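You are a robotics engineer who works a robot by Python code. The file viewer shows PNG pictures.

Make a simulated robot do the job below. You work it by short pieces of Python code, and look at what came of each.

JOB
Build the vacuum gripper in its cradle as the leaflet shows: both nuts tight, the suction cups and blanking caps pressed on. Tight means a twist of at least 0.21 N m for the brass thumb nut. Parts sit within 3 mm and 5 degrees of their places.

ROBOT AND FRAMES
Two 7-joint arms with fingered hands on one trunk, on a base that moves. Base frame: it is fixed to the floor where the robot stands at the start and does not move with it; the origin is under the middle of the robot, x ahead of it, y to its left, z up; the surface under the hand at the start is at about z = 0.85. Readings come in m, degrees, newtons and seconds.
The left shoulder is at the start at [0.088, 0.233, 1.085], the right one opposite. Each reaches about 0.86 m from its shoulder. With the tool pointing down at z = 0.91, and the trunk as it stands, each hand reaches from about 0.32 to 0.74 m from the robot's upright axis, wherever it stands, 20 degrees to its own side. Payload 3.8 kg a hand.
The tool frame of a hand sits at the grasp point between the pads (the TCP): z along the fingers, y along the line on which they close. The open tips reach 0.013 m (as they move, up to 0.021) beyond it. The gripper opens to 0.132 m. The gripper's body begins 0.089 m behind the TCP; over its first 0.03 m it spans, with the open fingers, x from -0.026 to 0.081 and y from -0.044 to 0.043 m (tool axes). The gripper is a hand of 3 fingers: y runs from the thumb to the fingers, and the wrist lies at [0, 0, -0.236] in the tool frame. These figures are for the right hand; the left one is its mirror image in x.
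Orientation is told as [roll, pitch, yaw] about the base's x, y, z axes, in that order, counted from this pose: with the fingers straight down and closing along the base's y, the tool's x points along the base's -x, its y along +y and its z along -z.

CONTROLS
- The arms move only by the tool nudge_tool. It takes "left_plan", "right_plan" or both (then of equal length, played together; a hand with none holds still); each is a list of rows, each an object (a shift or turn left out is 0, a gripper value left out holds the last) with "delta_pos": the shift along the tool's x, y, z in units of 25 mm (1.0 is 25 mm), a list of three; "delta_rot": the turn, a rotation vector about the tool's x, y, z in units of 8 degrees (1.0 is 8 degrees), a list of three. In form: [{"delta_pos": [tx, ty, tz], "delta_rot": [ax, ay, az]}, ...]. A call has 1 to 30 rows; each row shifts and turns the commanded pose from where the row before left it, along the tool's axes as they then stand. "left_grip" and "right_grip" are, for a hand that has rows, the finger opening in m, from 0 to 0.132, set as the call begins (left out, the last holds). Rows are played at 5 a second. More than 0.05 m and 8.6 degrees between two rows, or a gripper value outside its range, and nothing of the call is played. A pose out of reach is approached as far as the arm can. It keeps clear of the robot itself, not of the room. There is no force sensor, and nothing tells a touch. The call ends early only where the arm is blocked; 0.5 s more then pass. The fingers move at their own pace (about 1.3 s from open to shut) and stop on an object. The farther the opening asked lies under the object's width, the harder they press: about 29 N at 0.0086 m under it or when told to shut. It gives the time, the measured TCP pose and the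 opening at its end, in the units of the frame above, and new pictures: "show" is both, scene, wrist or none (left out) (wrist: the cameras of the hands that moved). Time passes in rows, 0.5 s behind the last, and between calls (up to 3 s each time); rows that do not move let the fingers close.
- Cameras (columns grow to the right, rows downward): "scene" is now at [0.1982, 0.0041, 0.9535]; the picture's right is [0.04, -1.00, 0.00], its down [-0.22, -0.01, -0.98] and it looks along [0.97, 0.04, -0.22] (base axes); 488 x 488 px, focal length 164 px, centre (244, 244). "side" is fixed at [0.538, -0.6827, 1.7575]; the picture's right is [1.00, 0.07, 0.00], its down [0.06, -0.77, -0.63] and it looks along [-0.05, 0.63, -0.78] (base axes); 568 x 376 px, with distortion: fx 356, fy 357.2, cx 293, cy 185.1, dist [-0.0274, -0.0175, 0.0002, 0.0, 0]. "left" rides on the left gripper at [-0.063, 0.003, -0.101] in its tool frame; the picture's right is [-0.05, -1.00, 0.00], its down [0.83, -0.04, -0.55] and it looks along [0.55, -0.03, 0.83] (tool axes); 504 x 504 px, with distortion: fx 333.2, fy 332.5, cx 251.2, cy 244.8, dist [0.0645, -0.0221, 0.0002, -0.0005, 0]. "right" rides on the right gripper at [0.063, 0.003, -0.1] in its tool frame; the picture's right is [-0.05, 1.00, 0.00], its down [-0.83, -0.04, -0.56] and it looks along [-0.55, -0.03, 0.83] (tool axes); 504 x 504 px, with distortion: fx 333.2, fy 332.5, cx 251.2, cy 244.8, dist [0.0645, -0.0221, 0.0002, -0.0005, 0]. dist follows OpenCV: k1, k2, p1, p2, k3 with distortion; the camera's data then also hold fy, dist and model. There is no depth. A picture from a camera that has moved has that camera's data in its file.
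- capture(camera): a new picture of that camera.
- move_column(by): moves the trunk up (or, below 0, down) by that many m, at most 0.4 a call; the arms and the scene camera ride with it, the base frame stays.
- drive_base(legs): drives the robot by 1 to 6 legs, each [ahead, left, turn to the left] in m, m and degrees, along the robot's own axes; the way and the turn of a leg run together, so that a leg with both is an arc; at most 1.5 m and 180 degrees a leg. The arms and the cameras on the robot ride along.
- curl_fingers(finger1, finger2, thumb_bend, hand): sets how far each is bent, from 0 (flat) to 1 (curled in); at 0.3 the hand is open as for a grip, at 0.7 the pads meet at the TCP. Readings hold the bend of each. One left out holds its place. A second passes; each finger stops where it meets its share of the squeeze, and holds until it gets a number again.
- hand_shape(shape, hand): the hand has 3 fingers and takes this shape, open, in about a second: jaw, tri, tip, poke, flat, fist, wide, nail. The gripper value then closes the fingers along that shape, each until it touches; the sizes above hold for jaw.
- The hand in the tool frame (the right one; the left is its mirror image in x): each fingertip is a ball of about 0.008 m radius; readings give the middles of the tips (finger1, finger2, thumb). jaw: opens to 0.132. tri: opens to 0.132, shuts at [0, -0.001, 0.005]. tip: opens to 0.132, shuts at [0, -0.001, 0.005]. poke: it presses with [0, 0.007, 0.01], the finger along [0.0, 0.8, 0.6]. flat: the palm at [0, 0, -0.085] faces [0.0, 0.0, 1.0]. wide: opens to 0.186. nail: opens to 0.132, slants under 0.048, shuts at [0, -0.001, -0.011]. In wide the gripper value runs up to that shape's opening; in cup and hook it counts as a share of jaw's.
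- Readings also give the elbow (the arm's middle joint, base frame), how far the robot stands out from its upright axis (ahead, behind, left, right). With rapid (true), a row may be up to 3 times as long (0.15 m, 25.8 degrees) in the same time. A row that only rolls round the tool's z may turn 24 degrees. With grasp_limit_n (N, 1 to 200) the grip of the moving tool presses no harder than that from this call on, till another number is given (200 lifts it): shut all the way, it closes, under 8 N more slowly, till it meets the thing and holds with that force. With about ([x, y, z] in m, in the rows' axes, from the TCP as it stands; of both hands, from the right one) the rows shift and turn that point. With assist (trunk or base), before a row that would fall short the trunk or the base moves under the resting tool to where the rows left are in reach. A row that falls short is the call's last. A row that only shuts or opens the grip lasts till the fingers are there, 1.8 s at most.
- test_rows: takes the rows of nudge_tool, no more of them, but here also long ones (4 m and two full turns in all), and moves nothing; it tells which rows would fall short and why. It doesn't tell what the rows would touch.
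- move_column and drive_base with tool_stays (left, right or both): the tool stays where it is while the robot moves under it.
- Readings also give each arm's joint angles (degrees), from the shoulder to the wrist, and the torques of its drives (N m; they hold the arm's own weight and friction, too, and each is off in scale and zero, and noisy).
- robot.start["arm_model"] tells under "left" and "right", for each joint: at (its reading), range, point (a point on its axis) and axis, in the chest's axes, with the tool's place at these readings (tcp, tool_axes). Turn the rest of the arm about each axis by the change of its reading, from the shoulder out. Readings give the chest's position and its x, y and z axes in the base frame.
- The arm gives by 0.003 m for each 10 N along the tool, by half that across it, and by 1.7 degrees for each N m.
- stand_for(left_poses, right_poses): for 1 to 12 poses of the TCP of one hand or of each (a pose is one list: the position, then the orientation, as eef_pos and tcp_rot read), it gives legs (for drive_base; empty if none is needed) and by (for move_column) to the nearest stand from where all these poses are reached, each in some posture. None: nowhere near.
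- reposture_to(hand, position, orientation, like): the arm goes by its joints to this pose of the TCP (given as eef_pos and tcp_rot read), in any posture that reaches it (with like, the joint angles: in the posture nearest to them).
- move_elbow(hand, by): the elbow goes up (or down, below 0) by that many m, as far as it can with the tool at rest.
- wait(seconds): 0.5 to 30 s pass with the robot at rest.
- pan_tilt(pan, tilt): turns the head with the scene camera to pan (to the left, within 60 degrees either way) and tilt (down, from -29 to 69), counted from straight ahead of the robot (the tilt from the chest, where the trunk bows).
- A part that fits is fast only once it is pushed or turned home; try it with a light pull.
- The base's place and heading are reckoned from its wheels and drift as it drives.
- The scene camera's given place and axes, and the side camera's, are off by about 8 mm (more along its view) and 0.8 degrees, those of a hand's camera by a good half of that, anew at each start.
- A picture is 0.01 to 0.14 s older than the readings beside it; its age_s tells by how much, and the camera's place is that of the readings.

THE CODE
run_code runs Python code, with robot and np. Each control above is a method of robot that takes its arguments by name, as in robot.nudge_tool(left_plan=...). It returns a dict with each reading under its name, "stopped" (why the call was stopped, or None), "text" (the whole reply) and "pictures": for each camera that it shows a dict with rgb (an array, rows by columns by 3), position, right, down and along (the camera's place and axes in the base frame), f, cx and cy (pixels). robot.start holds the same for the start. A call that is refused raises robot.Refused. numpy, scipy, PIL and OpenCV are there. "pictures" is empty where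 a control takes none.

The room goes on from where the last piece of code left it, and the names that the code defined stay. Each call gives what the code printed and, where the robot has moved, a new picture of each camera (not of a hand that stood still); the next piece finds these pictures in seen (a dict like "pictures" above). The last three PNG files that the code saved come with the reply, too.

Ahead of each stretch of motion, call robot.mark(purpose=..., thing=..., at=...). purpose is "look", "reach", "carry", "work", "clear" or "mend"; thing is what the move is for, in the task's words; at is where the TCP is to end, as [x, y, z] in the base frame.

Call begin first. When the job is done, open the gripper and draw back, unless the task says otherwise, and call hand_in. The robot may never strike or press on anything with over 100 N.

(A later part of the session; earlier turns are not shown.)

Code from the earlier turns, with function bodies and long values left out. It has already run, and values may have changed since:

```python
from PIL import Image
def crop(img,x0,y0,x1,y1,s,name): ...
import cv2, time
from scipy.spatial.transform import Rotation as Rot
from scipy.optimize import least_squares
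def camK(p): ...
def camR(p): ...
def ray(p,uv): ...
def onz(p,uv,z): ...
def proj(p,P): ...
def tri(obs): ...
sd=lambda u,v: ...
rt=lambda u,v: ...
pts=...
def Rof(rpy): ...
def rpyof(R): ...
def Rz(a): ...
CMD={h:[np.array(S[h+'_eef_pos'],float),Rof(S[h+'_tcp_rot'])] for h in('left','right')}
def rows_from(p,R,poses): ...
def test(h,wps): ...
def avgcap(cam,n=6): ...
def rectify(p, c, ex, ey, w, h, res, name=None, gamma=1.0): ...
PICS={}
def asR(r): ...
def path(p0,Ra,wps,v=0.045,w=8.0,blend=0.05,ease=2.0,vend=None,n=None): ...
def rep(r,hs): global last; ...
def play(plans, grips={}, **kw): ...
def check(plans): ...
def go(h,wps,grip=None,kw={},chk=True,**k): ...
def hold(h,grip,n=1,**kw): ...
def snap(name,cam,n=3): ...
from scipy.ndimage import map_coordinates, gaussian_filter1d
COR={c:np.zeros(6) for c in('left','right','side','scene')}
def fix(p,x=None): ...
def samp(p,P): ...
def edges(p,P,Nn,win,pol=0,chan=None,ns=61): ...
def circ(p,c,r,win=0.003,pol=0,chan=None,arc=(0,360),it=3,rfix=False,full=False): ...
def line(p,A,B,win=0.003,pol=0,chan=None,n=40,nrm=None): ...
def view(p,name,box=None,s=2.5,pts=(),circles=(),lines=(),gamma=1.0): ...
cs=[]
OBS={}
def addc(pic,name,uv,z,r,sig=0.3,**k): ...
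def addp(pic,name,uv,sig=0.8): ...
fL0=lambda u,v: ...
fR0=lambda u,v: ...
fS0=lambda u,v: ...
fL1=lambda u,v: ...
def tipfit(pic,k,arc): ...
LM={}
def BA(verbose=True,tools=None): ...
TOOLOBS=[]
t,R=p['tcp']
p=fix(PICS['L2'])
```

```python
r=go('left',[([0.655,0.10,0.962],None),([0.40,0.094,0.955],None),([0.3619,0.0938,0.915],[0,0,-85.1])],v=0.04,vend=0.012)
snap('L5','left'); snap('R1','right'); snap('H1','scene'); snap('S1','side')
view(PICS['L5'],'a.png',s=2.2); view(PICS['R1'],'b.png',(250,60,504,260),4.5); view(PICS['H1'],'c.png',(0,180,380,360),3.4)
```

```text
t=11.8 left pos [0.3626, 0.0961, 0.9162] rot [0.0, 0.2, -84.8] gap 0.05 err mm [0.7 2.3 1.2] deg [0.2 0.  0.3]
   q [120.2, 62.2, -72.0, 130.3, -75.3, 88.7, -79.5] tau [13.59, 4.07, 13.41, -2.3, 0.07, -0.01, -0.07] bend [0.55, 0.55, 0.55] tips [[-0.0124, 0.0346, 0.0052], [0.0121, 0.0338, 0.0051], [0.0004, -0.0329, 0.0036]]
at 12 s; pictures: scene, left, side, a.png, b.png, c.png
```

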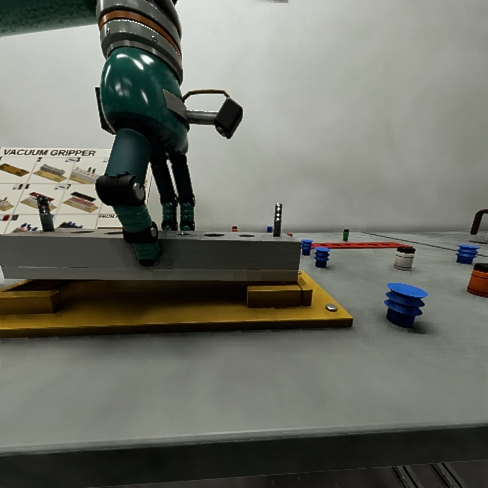

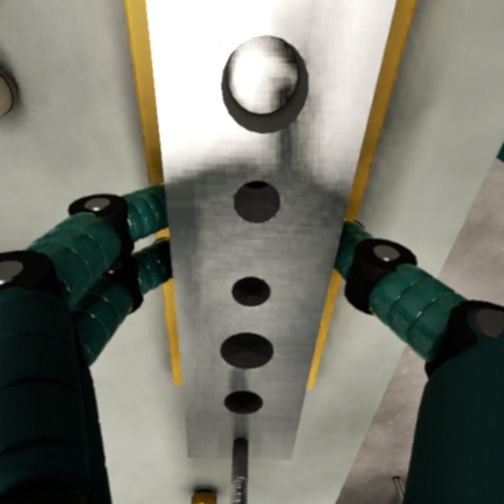

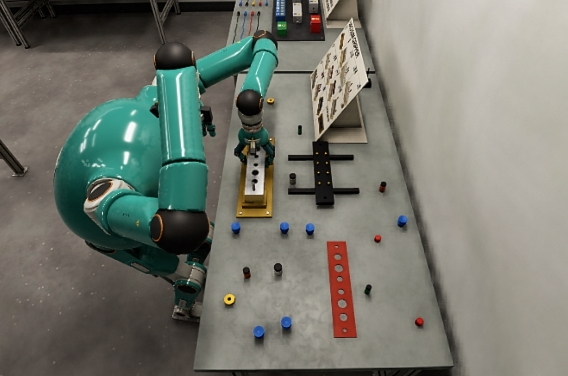

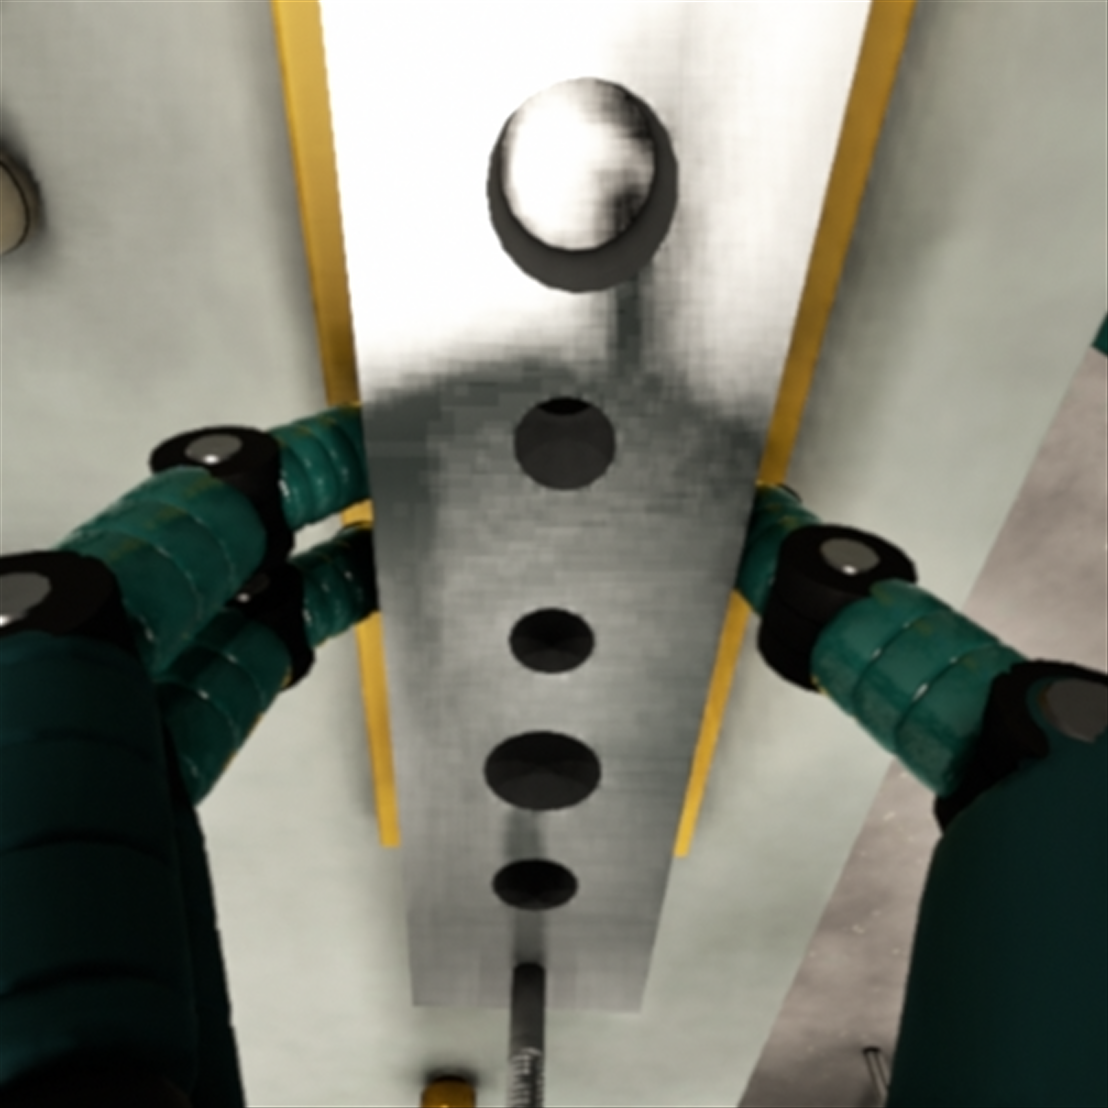

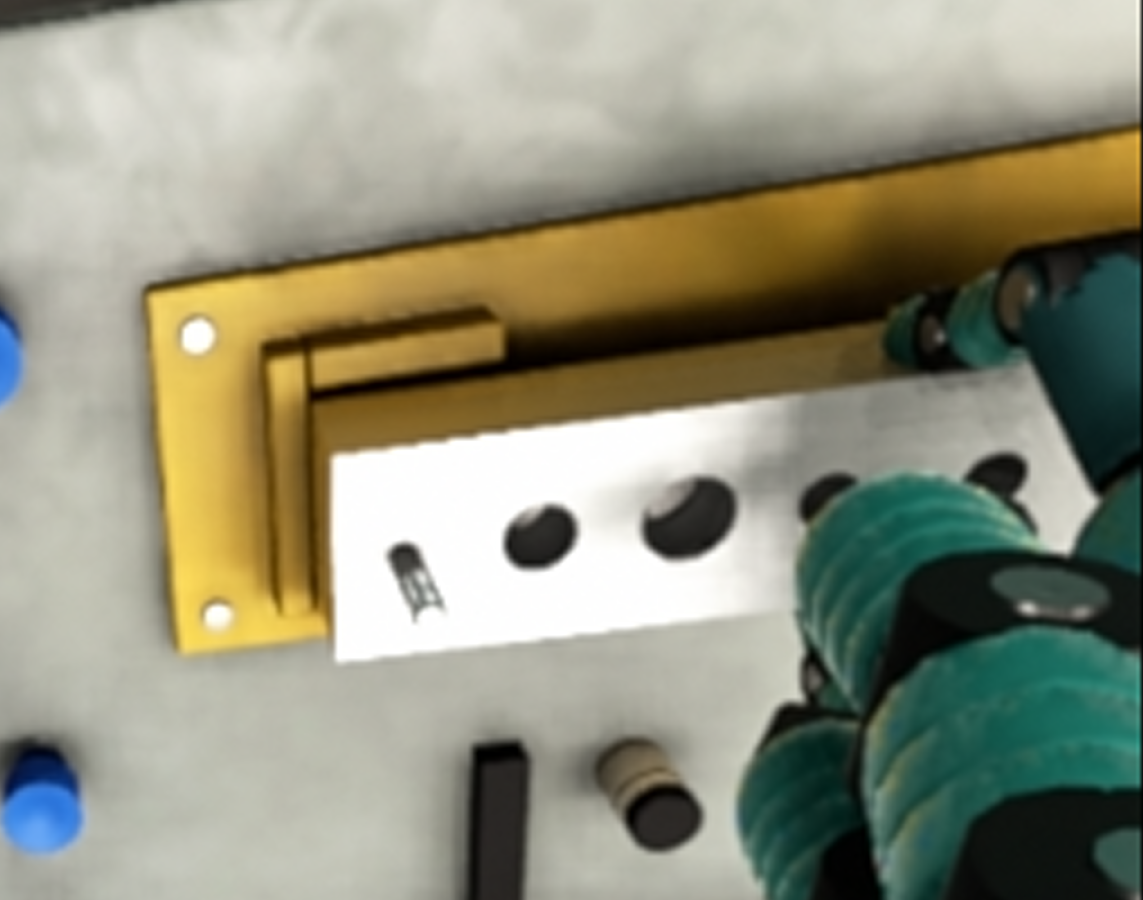

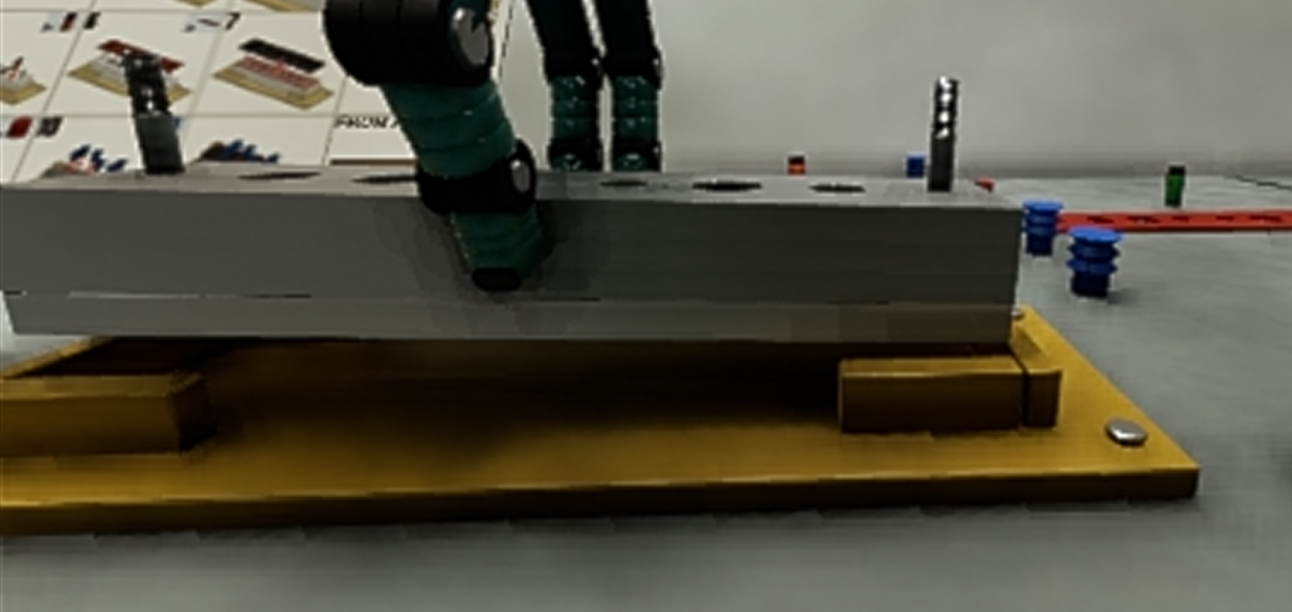

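```python
PAR={}; PRI={}
def par(n,v,s=None):
    PAR[n]=np.atleast_1d(np.array(v,float)); 
    if s is not None: PRI[n]=(PAR[n].copy(),np.broadcast_to(np.array(s,float),PAR[n].shape).copy())
for c,s in dict(left=(0.003,0.005),right=(0.003,0.005),side=(0.006,0.009),scene=(0.006,0.009)).items():
    par('cam_'+c,np.zeros(6),np.repeat(s,3)); PAR['cam_'+c]=COR[c].copy()
def usepic(a):
    if 'E_'+a not in PAR: par('E_'+a,np.zeros(6),np.repeat([0.0005,0.0015] if PICS[a]['cam']!='side' else [1e-5,1e-5],3))
def cam(a,Q=None):
    Q=Q or PAR; p=PICS[a]; return fix(p,Q['cam_'+p['cam']]+Q.get('E_'+a,0))
def W(pose,P):  # pose: x,y,z,rx,ry,yaw ; object axes: x across, y along
    return pose[:3]+np.asarray(P,float)@Rot.from_euler('xyz',pose[3:]).as_matrix().T
def seg(A,B,n=12,t0=0.05,t1=0.95):
    A=np.array(A,float);B=np.array(B,float); t=np.linspace(t0,t1,n)[:,None]; P=A+t*(B-A); return P,P+(B-A)/np.linalg.norm(B-A)*1e-4
def ring(c,r,n=24,arc=(0,360)):
    a=np.radians(np.linspace(*arc,n,endpoint=False)); c=np.array(c,float)
    return c+r*np.c_[np.cos(a),np.sin(a),0*a],c+r*np.c_[np.cos(a+.01),np.sin(a+.01),0*a]
def cat(L): return np.vstack([a for a,b in L]),np.vstack([b for a,b in L])
class Feat:
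    def __init__(s,pic,fn,sig=0.5,chan=None,mask=None,name=''): s.pic,s.fn,s.sig,s.chan,s.mask,s.name=pic,fn,sig,chan,mask,name; usepic(pic)
    def search(s,w):
        p=cam(s.pic); P,P2=s.fn(PAR); uv=proj(p,P); t=proj(p,P2)-uv; t/=np.linalg.norm(t,axis=1)[:,None]; n=np.c_[-t[:,1],t[:,0]]
        d=np.arange(-w-1.5,w+1.51,0.25); U=uv[:,None]+d[None,:,None]*n[:,None]; im=np.asarray(p['rgb'],float)
        V=np.mean([np.stack([map_coordinates(im[...,k],[(U+o*t[:,None])[...,1],(U+o*t[:,None])[...,0]],order=1,mode='constant',cval=np.nan) for k in range(3)],-1) for o in(-.7,0,.7)],0)
        ok=~np.isnan(V).any((1,2))&(((P-p['position'])@p['along'])>0.02)
        ok&=np.sum(((P-p['position'])/np.linalg.norm(P-p['position'],axis=1)[:,None])*p['along'],1)>0.4
        V=np.nan_to_num(V)
        teal=((V[...,1]-V[...,0]>12)&(V[...,2]-V[...,0]>6)&(V[...,1]>V[...,2]-8)&(V[...,0]<0.7*V[...,1])).mean(1); ok&=teal<0.1
        if s.chan is not None: V=(V@np.array(s.chan,float))[...,None]
        g=np.linalg.norm(gaussian_filter1d(V,2.5,axis=1,order=1,mode='nearest'),axis=2)*4
        gg=g*np.exp(-(d/(1.5*w))**2); pk=np.zeros_like(g,bool); pk[:,1:-1]=(g[:,1:-1]>=g[:,2:])&(g[:,1:-1]>g[:,:-2]); gg=np.where(pk&(np.abs(d)<=w),gg,0)
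        i=np.clip(gg.argmax(1),1,len(d)-2); k=np.arange(len(i)); a,b,c=g[k,i-1],g[k,i],g[k,i+1]; ok&=(gg.max(1)>0)&(b>4)
        off=d[i]+0.25*np.clip(0.5*(a-c)/np.minimum(a-2*b+c,-1e-9),-1,1)
        if s.mask is not None: ok&=s.mask(uv)
        s.ok,s.n,s.uv=ok,n[ok],(uv+off[:,None]*n)[ok]
    def res(s,Q,p): 
        if not s.ok.any(): return np.zeros(0)
        return np.sum((proj(p,s.fn(Q)[0][s.ok])-s.uv)*s.n,1)/s.sig
class Pt:
    def __init__(s,pic,fn,uv,sig=0.5,name=''): s.pic,s.fn,s.uv0,s.sig,s.name=pic,fn,np.array(uv,float),sig,name; usepic(pic)
    def search(s,w): pass
    def res(s,Q,p): return (proj(p,s.fn(Q))-s.uv0).ravel()/s.sig
def fit(F,free,ws=(4,2,1.5),extra=None,show=(),nfev=12):
    for w in ws:
        for f in F: f.search(w)
        sl={};k=0
        for n in free: sl[n]=slice(k,k+len(PAR[n])); k+=len(PAR[n])
        pics=sorted({f.pic for f in F})
        def fun(x):
            Q=dict(PAR); Q.update({n:x[sl[n]] for n in free}); C={a:cam(a,Q) for a in pics}
            d=np.concatenate([f.res(Q,C[f.pic]) for f in F]); d=np.sign(d)*np.sqrt(np.log1p(d*d/2)*2)
            return np.concatenate([d]+[(Q[n]-PRI[n][0])/PRI[n][1] for n in free if n in PRI]+([extra(Q)] if extra else []))
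        o=least_squares(fun,np.concatenate([PAR[n] for n in free]),x_scale=1e-3,max_nfev=nfev)
        for n in free: PAR[n]=o.x[sl[n]].copy()
    sdv=np.sqrt(np.abs(np.diag(np.linalg.pinv(o.jac.T@o.jac))))
    for c in COR: COR[c]=PAR['cam_'+c].copy()
    for n in (free if show is True else show):
        v=PAR[n];s_=sdv[sl[n]]; m=np.array([1000]*3+[180/np.pi]*3) if len(v)==6 else 1000
        print(n,np.round(v*m,2),'sd',np.round(s_*m,2))
    out={}
    for f in F: out.setdefault(f.pic,[]).append(f.res(PAR,cam(f.pic))*f.sig)
    print({a:(len(np.concatenate(v)),round(float(np.median(np.abs(np.concatenate(v)))),2)) for a,v in out.items()})
def showF(F,pic,name,box=None,s=2.5,gamma=1.0):
    p=cam(pic); im=view(p,None,box,s,gamma=gamma); x0,y0=(box or (0,0))[:2]
    for f in F:
        if f.pic!=pic: continue
        P=f.fn(PAR); P=P[0] if isinstance(f,Feat) else np.reshape(P,(-1,3))
        for q in proj(p,P):
            if np.abs(q).max()<3000: cv2.circle(im,(int((q[0]-x0)*s*16),int((q[1]-y0)*s*16)),24,(0,255,0),-1,cv2.LINE_AA,4)
        for q in (f.uv if isinstance(f,Feat) else f.uv0.reshape(-1,2)): cv2.circle(im,(int((q[0]-x0)*s*16),int((q[1]-y0)*s*16)),16,(255,0,255),-1,cv2.LINE_AA,4)
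    if name: Image.fromarray(im).save(name)
    return im
# cradle
par('crad',[0.3619,0.0938,0.856,0,0,np.radians(5.05)],[.01,.01,.01,1e-5,1e-5,.05])
par('cd',[0.0545,0.1722,0.006,0.042,0.1615,0.002,0.0045],0.003) # half w, half l, thick, bolt x,y,h,r
par('cw',[0.0295,0.137,0.009,0.013,0.091],0.004) # inner half w, inner half l, wall t, wall h, wall start
def plate(Q,which='NFLR'):
    w,l=Q['cd'][:2]; E=dict(N=seg([-w,-l,0],[-w,l,0],30),F=seg([w,-l,0],[w,l,0],30),L=seg([-w,l,0],[w,l,0],12),R=seg([-w,-l,0],[w,-l,0],12))
    return tuple(W(Q['crad'],a) for a in cat([E[k] for k in which]))
def bolt(sx,sy): return lambda Q:W(Q['crad'],[sx*Q['cd'][3],sy*Q['cd'][4],Q['cd'][5]])
def walls(Q,ends=(1,-1)):
    w,l,t,h,s0=Q['cw']; L=[]
    for e in ends:
        for sx in(1,-1):
            L+=[seg([sx*w,e*s0,h],[sx*w,e*l,h],6,.15,.85),seg([sx*(w+t),e*s0,h],[sx*(w+t),e*l,h],6,.15,.85),seg([sx*w,e*s0,h],[sx*(w+t),e*s0,h],2,.35,.65)]
        L+=[seg([-w,e*l,h],[w,e*l,h],8,.1,.9),seg([-w,e*(l+t),h],[w,e*(l+t),h],8,.1,.9)]
    return tuple(W(Q['crad'],a) for a in cat(L))
F=[Feat('L0',plate),Feat('L0',walls),Feat('R0',plate),Feat('R0',lambda Q:walls(Q,(-1,)))]
for f in F: f.search(3)
showF(F,'L0','a.png',(60,0,504,180),3); showF(F,'R0','b.png',(260,80,504,220),5)
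```

```text
at 12 s; pictures: a.png, b.png
```

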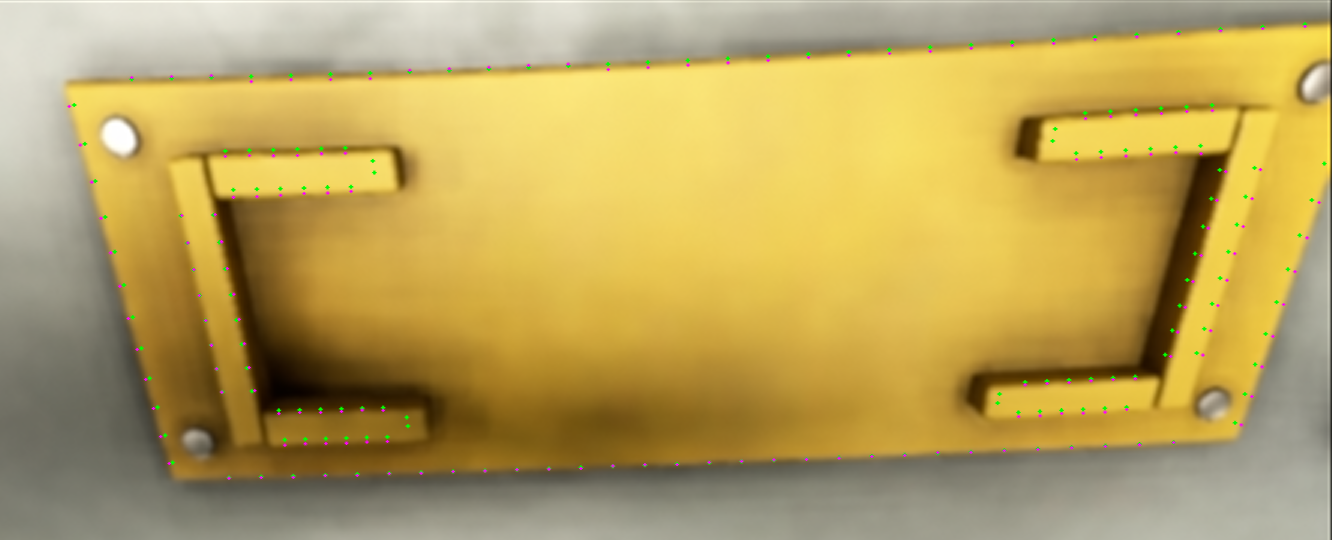

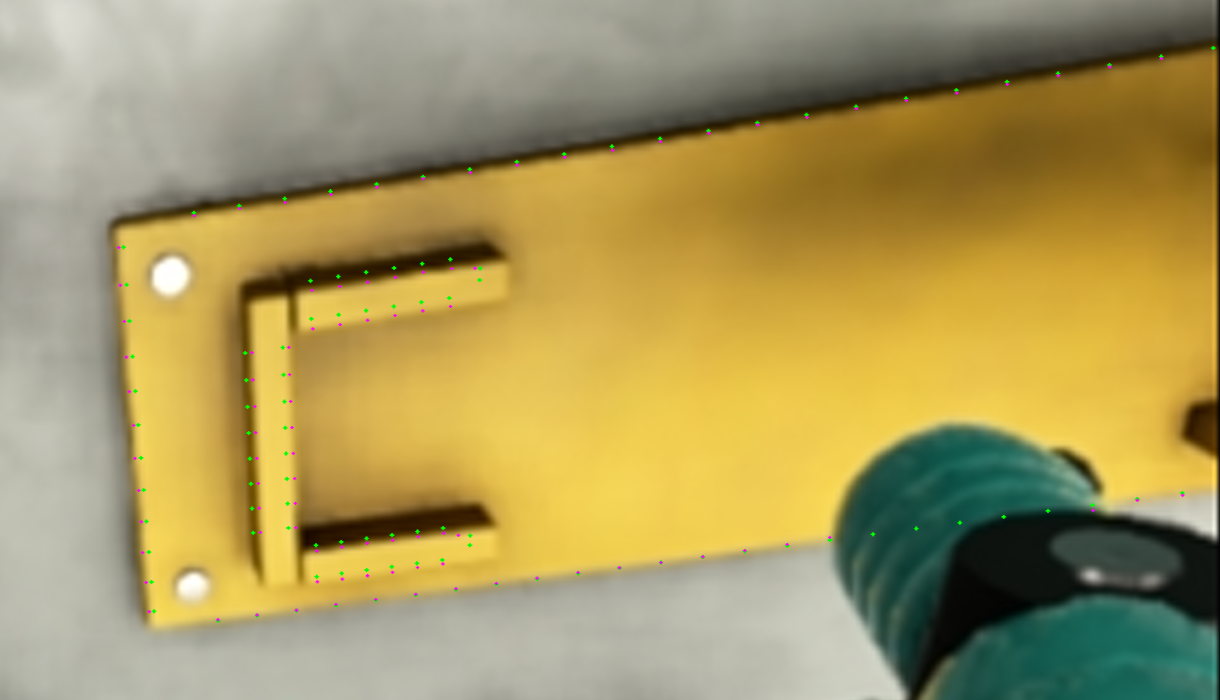

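```python
PAR['cw'][4]=0.086; PRI['cw'][0][4]=0.086
par('body0',[0.664,0.1203,0.9015,0,0,np.radians(4.9)],[.01,.01,.01,1e-4,1e-4,.05])
par('body1',[0.3625,0.0945,0.9235,0,0,np.radians(4.9)],[.01,.01,.01,.02,.02,.05])
par('bd',[0.028,0.135,0.04,0.0178,0.0497,0.0845,0.007,0.011,0.009,0.1175,0.031],0.003)
def bore_c(Q,i): d=Q['bd']; return np.array([0,[d[5],d[4],d[3],-d[3],-d[4],-d[5]][i-1],0]),[d[8],d[7],d[6],d[6],d[7],d[8]][i-1]
def bores(pose,idx,n=20): return lambda Q:tuple(W(Q[pose],a) for a in cat([ring(*bore_c(Q,i),n) for i in idx]))
def btop(pose,which='NFLR',n=24):
    def fn(Q):
        w,l=Q['bd'][:2]; E=dict(N=seg([-w,-l,0],[-w,l,0],n),F=seg([w,-l,0],[w,l,0],n),L=seg([-w,l,0],[w,l,0],8),R=seg([-w,-l,0],[w,-l,0],8))
        h=-Q['bd'][2]; E['n']=seg([-w,-l,h],[-w,l,h],n); E['v']=seg([-w,-l,h],[-w,-l,0],8,.1,.9); E['r']=seg([-w,-l,h],[w,-l,h],8)
        return tuple(W(Q[pose],a) for a in cat([E[k] for k in which]))
    return fn
bc=lambda pose,i:(lambda Q:W(Q[pose],bore_c(Q,i)[0]))
YB=[0.5,0.5,-1]
FC=[Feat('L0',plate,chan=YB),Feat('L0',walls),Feat('R0',lambda Q:plate(Q,'FR'),chan=YB),Feat('R0',lambda Q:plate(Q,'N'),sig=1),Feat('R0',lambda Q:walls(Q,(-1,)))]
for a in('L0','R0','S0'):
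    for n,s_ in dict(boltFL=(1,1),boltNL=(-1,1),boltNR=(-1,-1),boltFR=(1,-1)).items():
        if (a,n) in OBS: FC.append(Pt(a,bolt(*s_),OBS[(a,n)][0],0.4))
FB=[Feat('L1',bores('body0',[1,2,3,4,5])),Feat('L1',btop('body0','NFL')),Feat('L2',bores('body0',[1,2,3,4,5])),Feat('L2',btop('body0','NFL'))]
for a in('R0','S0'):
    for i in range(1,7):
        if (a,f'bore{i}') in OBS: FB.append(Pt(a,bc('body0',i),OBS[(a,f'bore{i}')][0],0.3))
FP=[]; lmfree=[]
for n in ['bF1','bF2','bF3','bF4','bN2','bN3','bN4','covL','covR','cupA','cupB','cupC','cupD','gask_fl','gask_fr','gask_nl','gask_nr','gr1','gr2','gy1','gy2','nut','or1','or2','cap1','cap2']:
    par('lm_'+n,LM[n]); lmfree.append('lm_'+n)
    for (a,b),(uv,sg) in OBS.items():
        if b==n: FP.append(Pt(a,(lambda n:lambda Q:Q['lm_'+n])(n),uv,sg))
Efree=lambda F:['E_'+a for a in sorted({f.pic for f in F}) if PICS[a]['cam']!='side']
F=FC+FB+FP
t0=time.time()
fit(F,['cam_left','cam_right','cam_side','crad','cd','cw','body0','bd']+lmfree+Efree(F),ws=(4,2),show=['cam_left','cam_right','cam_side','crad','cd','cw','body0','bd']+Efree(F))
print(time.time()-t0)
F1=[Feat('L5',bores('body1',[1,2,3,4,5])),Feat('L5',btop('body1','NF')),Feat('L5',lambda Q:plate(Q,'NF'),chan=YB),Feat('R1',bores('body1',[5,6])),Feat('R1',btop('body1','NR')),Feat('R1',lambda Q:plate(Q,'R'),chan=YB),Feat('R1',lambda Q:plate(Q,'N'),sig=1)]
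for f in F1: f.search(5)
showF(F1,'L5','a.png',s=2.2); showF(F1,'R1','b.png',(250,60,504,260),4.5); view(cam('H0'),'c.png',(0,240,380,360),3.4,lines=[(W(PAR['crad'],[-.0545,-.1722,0]),W(PAR['crad'],[-.0545,.1722,0])),(W(PAR['crad'],[-.0545,-.1722,0]),W(PAR['crad'],[.0545,-.1722,0]))])
```

```text
cam_left [ 0.97 -4.92  2.11 -0.07 -0.06 -0.08] sd [0.94 1.45 1.88 0.09 0.13 0.16]
cam_right [ 0.13  2.26 -4.12  0.03 -0.1  -0.04] sd [1.81 2.02 1.91 0.19 0.19 0.18]
cam_side [ 1.13  0.29 -0.46  0.09  0.13 -0.3 ] sd [4.05 4.12 3.68 0.19 0.21 0.2 ]
crad [360.54  93.08 855.45   0.    -0.     5.08] sd [1.03 0.85 2.65 0.   0.   0.19]
cd [ 54.41 173.62   6.    41.81 161.16   2.54   4.5 ] sd [0.27 0.84 3.   0.27 0.77 0.62 3.  ]
cw [ 28.69 135.04   9.15  17.73  84.9 ] sd [0.16 0.66 0.1  0.33 0.44]
body0 [663.99 121.59 899.08  -0.     0.     5.01] sd [0.98 1.25 2.3  0.01 0.01 0.2 ]
bd [ 28.18 135.64  40.    18.05  50.12  85.24   7.05  11.09   8.89 117.5   31.  ] sd [0.16 0.79 3.   0.11 0.28 0.48 0.05 0.07 0.08 3.   3.  ]
E_L0 [-0.03 -0.08  0.02  0.    0.04  0.02] sd [0.49 0.49 0.48 0.08 0.08 0.08]
E_L1 [-0.14 -0.07  0.31  0.01 -0.02 -0.  ] sd [0.38 0.39 0.39 0.07 0.07 0.07]
E_L2 [ 0.2   0.02 -0.28 -0.02 -0.03 -0.03] sd [0.38 0.39 0.4  0.07 0.07 0.07]
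E_R0 [ 0.    0.06 -0.11  0.   -0.01 -0.  ] sd [0.5  0.5  0.5  0.08 0.08 0.08]
{'L0': (173, 0.1), 'R0': (148, 0.1), 'S0': (72, 0.1), 'L1': (164, 0.16), 'L2': (148, 0.14)}
68.90550541877747
at 12 s; pictures: a.png, b.png, c.png
```

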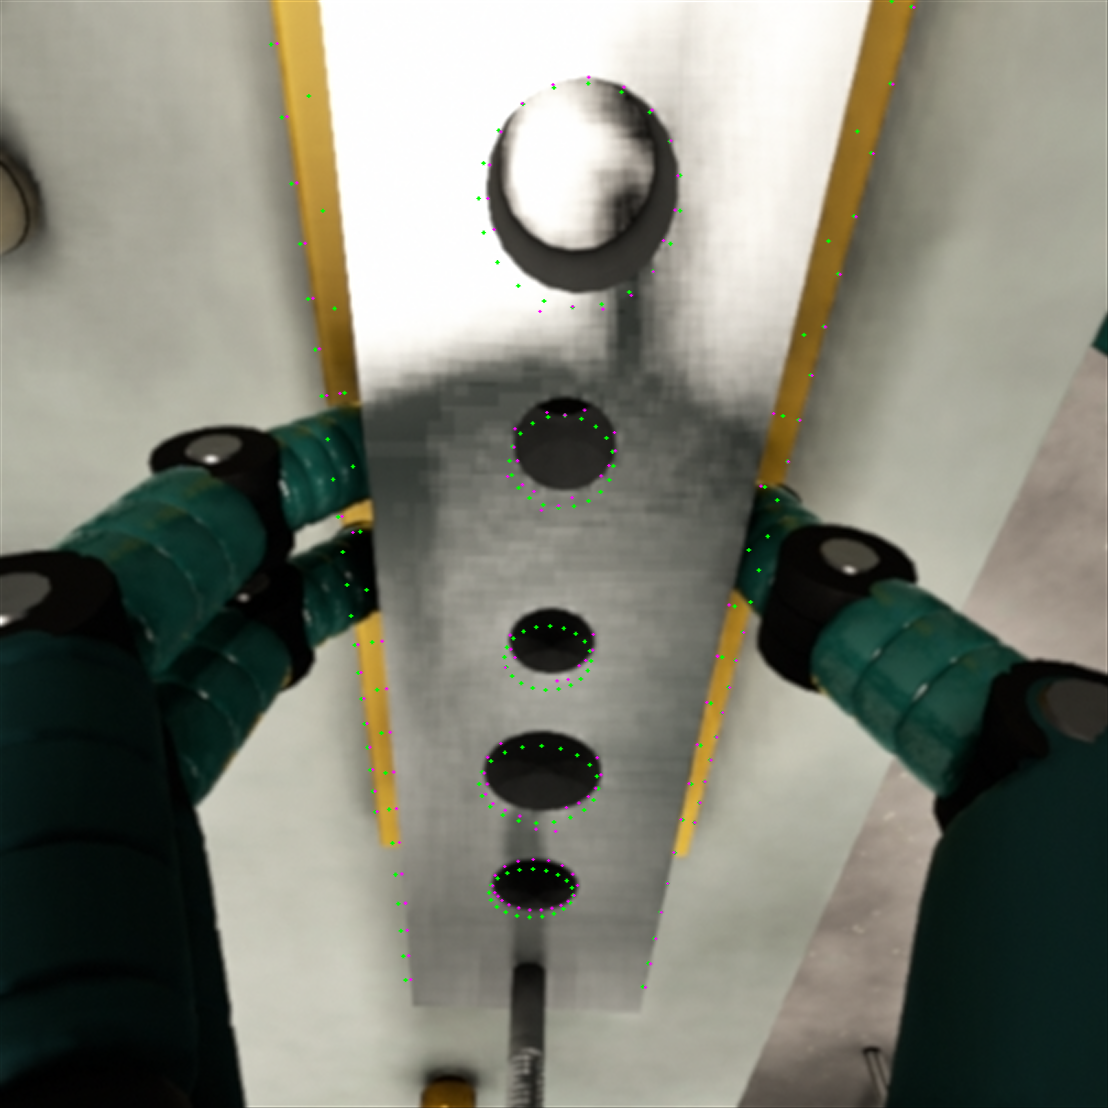

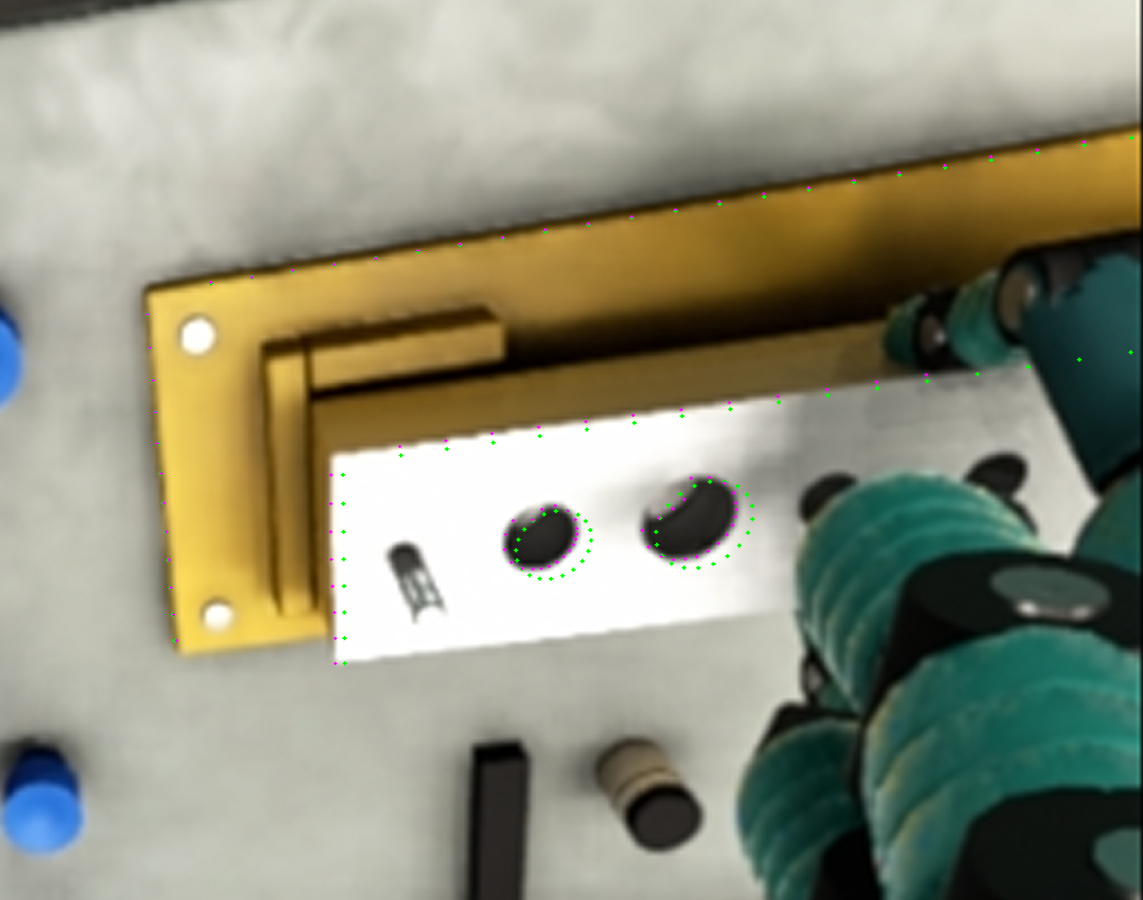

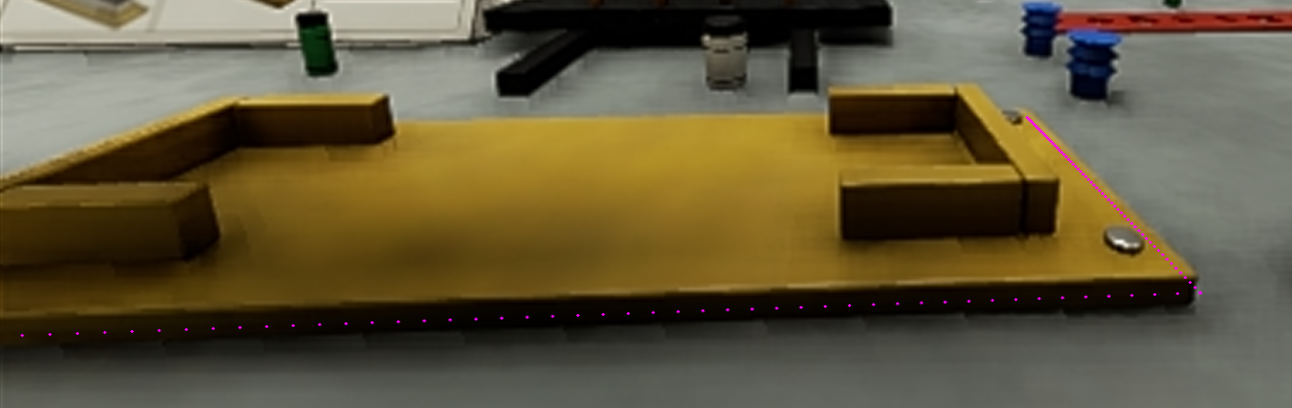

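```python
from scipy import sparse
def proj(p,P):
    if '_R' not in p: p['_R']=camR(p)
    Q=(np.asarray(P,float).reshape(-1,3)-p['position'])@p['_R']; x=Q[:,0]/Q[:,2]; y=Q[:,1]/Q[:,2]
    d=p.get('dist')
    if d is not None:
        r2=x*x+y*y; k=1+d[0]*np.minimum(r2,3)+d[1]*np.minimum(r2,3)**2
        x,y=x*k+2*d[2]*x*y+d[3]*(r2+2*x*x),y*k+d[2]*(r2+2*y*y)+2*d[3]*x*y
    uv=np.c_[p['f']*x+p['cx'],p.get('fy',p['f'])*y+p['cy']]
    return uv[0] if np.ndim(P)==1 else uv
def fix(p,x=None):
    x=COR[p['cam']] if x is None else x
    if '_R' not in p: p['_R']=camR(p)
    R=p['_R']; q=dict(p); q['position']=p['position']+R@x[:3]; R2=R@cv2.Rodrigues(np.array(x[3:],float))[0]
    q['right'],q['down'],q['along']=R2.T; q['_R']=R2; return q
def Rm(a):
    cx,cy,cz=np.cos(a); sx,sy,sz=np.sin(a)
    return np.array([[cz*cy,cz*sy*sx-sz*cx,cz*sy*cx+sz*sx],[sz*cy,sz*sy*sx+cz*cx,sz*sy*cx-cz*sx],[-sy,cy*sx,cy*cx]])
def W(pose,P): return pose[:3]+np.asarray(P,float)@Rm(pose[3:]).T
class Spy(dict):
    def __getitem__(s,k): s.used.add(k); return dict.__getitem__(s,k)
def fit(F,free,ws=(4,2,1.5),extra=None,show=(),nfev=15):
    free=list(dict.fromkeys(free)); sl={};k=0
    for n in free: sl[n]=slice(k,k+len(PAR[n])); k+=len(PAR[n])
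    dep=[]
    for f in F:
        Q=Spy(PAR); Q.used=set(); f.fn(Q); dep.append(Q.used|{'cam_'+PICS[f.pic]['cam'],'E_'+f.pic})
    pics=sorted({f.pic for f in F}); rob=lambda d:np.sign(d)*np.sqrt(np.log1p(d*d/2)*2)
    mk=lambda x:{**PAR,**{n:x[sl[n]] for n in free}}
    tail=lambda Q:np.concatenate([np.zeros(0)]+[(Q[n]-PRI[n][0])/PRI[n][1] for n in free if n in PRI]+([extra(Q)] if extra else []))
    def fun(x):
        Q=mk(x); C={a:cam(a,Q) for a in pics}; return np.r_[rob(np.concatenate([f.res(Q,C[f.pic]) for f in F])),tail(Q)]
    def jac(x):
        Q=mk(x); C={a:cam(a,Q) for a in pics}; r0=[rob(f.res(Q,C[f.pic])) for f in F]; t0=tail(Q); of=np.r_[0,np.cumsum([len(r) for r in r0])]
        J=np.zeros((of[-1]+len(t0),len(x)))
        for n in free:
            idx=[i for i in range(len(F)) if n in dep[i]]
            for j in range(len(PAR[n])):
                Q2=dict(Q); v=Q[n].copy(); v[j]+=1e-6; Q2[n]=v
                C2={a:cam(a,Q2) for a in {F[i].pic for i in idx}} if n.startswith(('cam_','E_')) else C
                for i in idx: J[of[i]:of[i+1],sl[n].start+j]=(rob(F[i].res(Q2,C2[F[i].pic]))-r0[i])/1e-6
                J[of[-1]:,sl[n].start+j]=(tail(Q2)-t0)/1e-6
        return J
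    for w in ws:
        for f in F: f.search(w)
        o=least_squares(fun,np.concatenate([PAR[n] for n in free]),jac,x_scale=1e-3,max_nfev=nfev,ftol=1e-5)
        for n in free: PAR[n]=o.x[sl[n]].copy()
    sdv=np.sqrt(np.abs(np.diag(np.linalg.pinv(o.jac.T@o.jac))))
    for c in COR: COR[c]=PAR['cam_'+c].copy()
    for n in (free if show is True else show):
        v=PAR[n];s_=sdv[sl[n]]; m=np.array([1000]*3+[180/np.pi]*3) if len(v)==6 else 1000
        print(n,np.round(v*m,2),'sd',np.round(s_*m,2))
    out={}
    for f in F: out.setdefault(f.pic,[]).append(f.res(PAR,cam(f.pic))*f.sig)
    print({a:(len(np.concatenate(v)),round(float(np.median(np.abs(np.concatenate(v)))),2)) for a,v in out.items()})
def cpt(sx,sy,kind,zz=1):
    def fn(Q):
        w,l,t,h,s0=Q['cw']
        if kind=='plate': P=[sx*Q['cd'][0],sy*Q['cd'][1],0 if zz else -Q['cd'][2]]
        if kind=='tipout': P=[sx*(w+t),sy*s0,h*zz]
        if kind=='tipin': P=[sx*w,sy*s0,h*zz]
        if kind=='endout': P=[sx*(w+t),sy*(l+t),h*zz]
        return W(Q['crad'],P)
    return fn
fH=lambda u,v:(u/3.4,240+v/3.4)
FH0=[Pt('H0',cpt(-1,-1,'plate'),fH(1197,275),.6),Pt('H0',cpt(1,-1,'plate'),fH(1025,108),.6),Pt('H0',cpt(-1,-1,'plate',0),fH(1194,303),.8),Pt('H0',bolt(-1,-1),fH(1125,237),.6),Pt('H0',cpt(-1,-1,'tipout'),fH(840,184),.6),Pt('H0',cpt(-1,-1,'tipout',0),fH(841,239),.6),Pt('H0',cpt(-1,-1,'endout'),fH(1059,178),.6),Pt('H0',cpt(-1,-1,'endout',0),fH(1055,232),.6),Pt('H0',cpt(-1,1,'tipout',0),fH(183,258),.8),Pt('H0',cpt(-1,1,'tipin',0),fH(219,237),.8),Pt('H0',cpt(1,1,'tipin',0),fH(377,141),.8),Pt('H0',cpt(1,-1,'tipin',0),fH(830,134),.8)]
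for n,uv in dict(cupB=(1093,36),cupC=(1043,6),gy2=(725,20),gr2=(311,14)).items(): FH0.append(Pt('H0',(lambda n:lambda Q:Q['lm_'+n])(n),fH(*uv),.7))
FH0.append(Pt('H0',lambda Q:Q['lm_cupA'],(406,293),.7))
fit(FH0,['cam_scene'],ws=(1,),show=True)
def hedges(Q,far=True):
    w,l,t,h,s0=Q['cw']; pw,pl,pt=Q['cd'][:3]
    L=[seg([-pw,-pl,0],[-pw,0.1,0],24),seg([-pw,-pl,-pt],[-pw,0.1,-pt],24),seg([-pw,-pl,0],[pw,-pl,0],10,.05,.7)]
    for e in(-1,1): L+=[seg([-w-t,e*s0,h],[-w-t,e*l,h],6,.15,.85),seg([-w-t,e*s0,0],[-w-t,e*l,0],6,.15,.85)]
    L+=[seg([-w-t,-s0,0],[-w-t,-s0,h],5,.2,.8),seg([-w-t,-l-t,0],[-w-t,-l-t,h],5,.2,.8),seg([-w,s0,0],[-w,s0,h],5,.2,.8),seg([-w-t,-l-t,h],[0,-l-t,h],5,.1,.9)]
    if far: L+=[seg([pw,-0.07,0],[pw,0.07,0],12),seg([w,-s0,0],[w,-s0,h],4,.2,.8),seg([w+t,-s0,h],[w+t,-l,h],5,.15,.85),seg([w+t,s0,h],[w+t,l,h],5,.15,.85)]
    return tuple(W(Q['crad'],a) for a in cat(L))
FH=[Feat('H0',hedges),Feat('H1',lambda Q:hedges(Q,False)),Feat('H1',btop('body1','Nnv'))]
fL5=lambda u,v:(u/2.2,v/2.2); fR1=lambda u,v:(250+u/4.5,60+v/4.5)
Fi=[Pt('L5',bc('body1',i),fL5(*uv)) for i,uv in {5:(583,184),4:(565,443),3:(552,641),2:(543,770),1:(535,885)}.items()]+[Pt('R1',bc('body1',6),fR1(541,537)),Pt('R1',bc('body1',5),fR1(689,517))]
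fit(Fi,['body1'],ws=(1,),show=True)
F1+=[Feat('L5',lambda Q:tuple(W(Q['crad'],a) for a in cat([seg([s*Q['cd'][0],Q['cd'][1],0],[s*(Q['cd'][0]-0.008),Q['cd'][1],0],3,.3,.8) for s in(1,-1)])),chan=YB),Feat('R1',btop('body1','n'))]
t0=time.time(); F=FC+FB+FP+FH0+FH+F1
ALLC=['cam_left','cam_right','cam_side','cam_scene']
fit(F,ALLC+['crad','cd','cw','body0','body1','bd']+lmfree+Efree(F),ws=(3,1.5),show=ALLC+['crad','cd','cw','body0','body1','bd']+Efree(F)); print(time.time()-t0)
showF(F,'L5','a.png',s=2.2); showF(F,'R1','b.png',(250,60,504,260),4.5); showF(F,'H1','c.png',(0,200,380,360),3.6)
```

```text
cam_scene [ 0.  0. -0. -0. -0.  0.] sd [1.25 1.95 0.57 0.43 0.23 0.37]
{'H0': (34, 2.12)}
body1 [362.05  93.03 920.44   1.26  -0.     5.08] sd [0.08 0.14 0.32 0.24 1.15 0.09]
{'L5': (10, 0.1), 'R1': (4, 0.11)}
cam_left [-0.09 -5.16  1.38 -0.01 -0.16  0.06] sd [0.65 1.18 1.61 0.06 0.1  0.12]
cam_right [ 0.84  2.25 -5.26  0.04 -0.21  0.16] sd [1.43 1.54 1.68 0.14 0.16 0.14]
cam_side [ 0.05  0.99 -2.4   0.13  0.23 -0.14] sd [3.79 3.77 2.8  0.18 0.19 0.15]
cam_scene [ 2.68 -2.33  1.02 -1.52 -0.6   0.44] sd [0.94 2.   0.87 0.17 0.17 0.09]
crad [361.2   94.36 854.57   0.    -0.     4.86] sd [0.62 0.58 2.02 0.   0.   0.13]
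cd [ 54.62 174.48   5.2   41.94 161.8    2.97   4.5 ] sd [0.16 0.48 0.17 0.22 0.48 0.56 3.  ]
cw [ 28.79 135.54   9.17  18.14  85.25] sd [0.11 0.38 0.09 0.24 0.26]
body0 [665.2  121.17 899.4   -0.     0.     4.83] sd [0.71 0.77 1.95 0.01 0.01 0.14]
body1 [363.48  93.39 919.65   1.72  -0.22   4.89] sd [0.62 0.67 1.95 0.08 0.23 0.13]
bd [ 28.13 135.49  41.58  18.03  50.07  85.15   7.09  11.1    8.89 117.5   31.  ] sd [0.09 0.42 0.45 0.07 0.17 0.27 0.03 0.04 0.05 3.   3.  ]
E_H0 [-0.14  0.12 -0.09 -0.04  0.04  0.05] sd [0.4  0.39 0.39 0.08 0.07 0.07]
E_H1 [ 0.16 -0.14  0.1   0.   -0.06 -0.04] sd [0.4  0.39 0.39 0.08 0.07 0.07]
E_L0 [-0.1   0.01 -0.25  0.02  0.01  0.05] sd [0.49 0.47 0.44 0.08 0.07 0.06]
E_L1 [-0.04 -0.02  0.59 -0.01 -0.01  0.01] sd [0.37 0.37 0.36 0.07 0.07 0.07]
E_L2 [ 0.33 -0.02 -0.05 -0.06 -0.03 -0.03] sd [0.37 0.36 0.34 0.06 0.07 0.07]
E_L5 [-0.19 -0.11 -0.25  0.05  0.02 -0.03] sd [0.46 0.43 0.43 0.07 0.07 0.07]
E_R0 [ 0.08  0.03 -0.14 -0.    0.   -0.02] sd [0.45 0.45 0.47 0.07 0.07 0.07]
E_R1 [-0.06  0.03 -0.01  0.   -0.02  0.03] sd [0.45 0.45 0.47 0.07 0.07 0.07]
{'L0': (173, 0.1), 'R0': (148, 0.13), 'S0': (72, 0.13), 'L1': (163, 0.2), 'L2': (148, 0.14), 'H0': (122, 0.43), 'H1': (84, 0.57), 'L5': (174, 0.15), 'R1': (108, 0.18)}
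20.73931908607483
at 12 s; pictures: a.png, b.png, c.png
```

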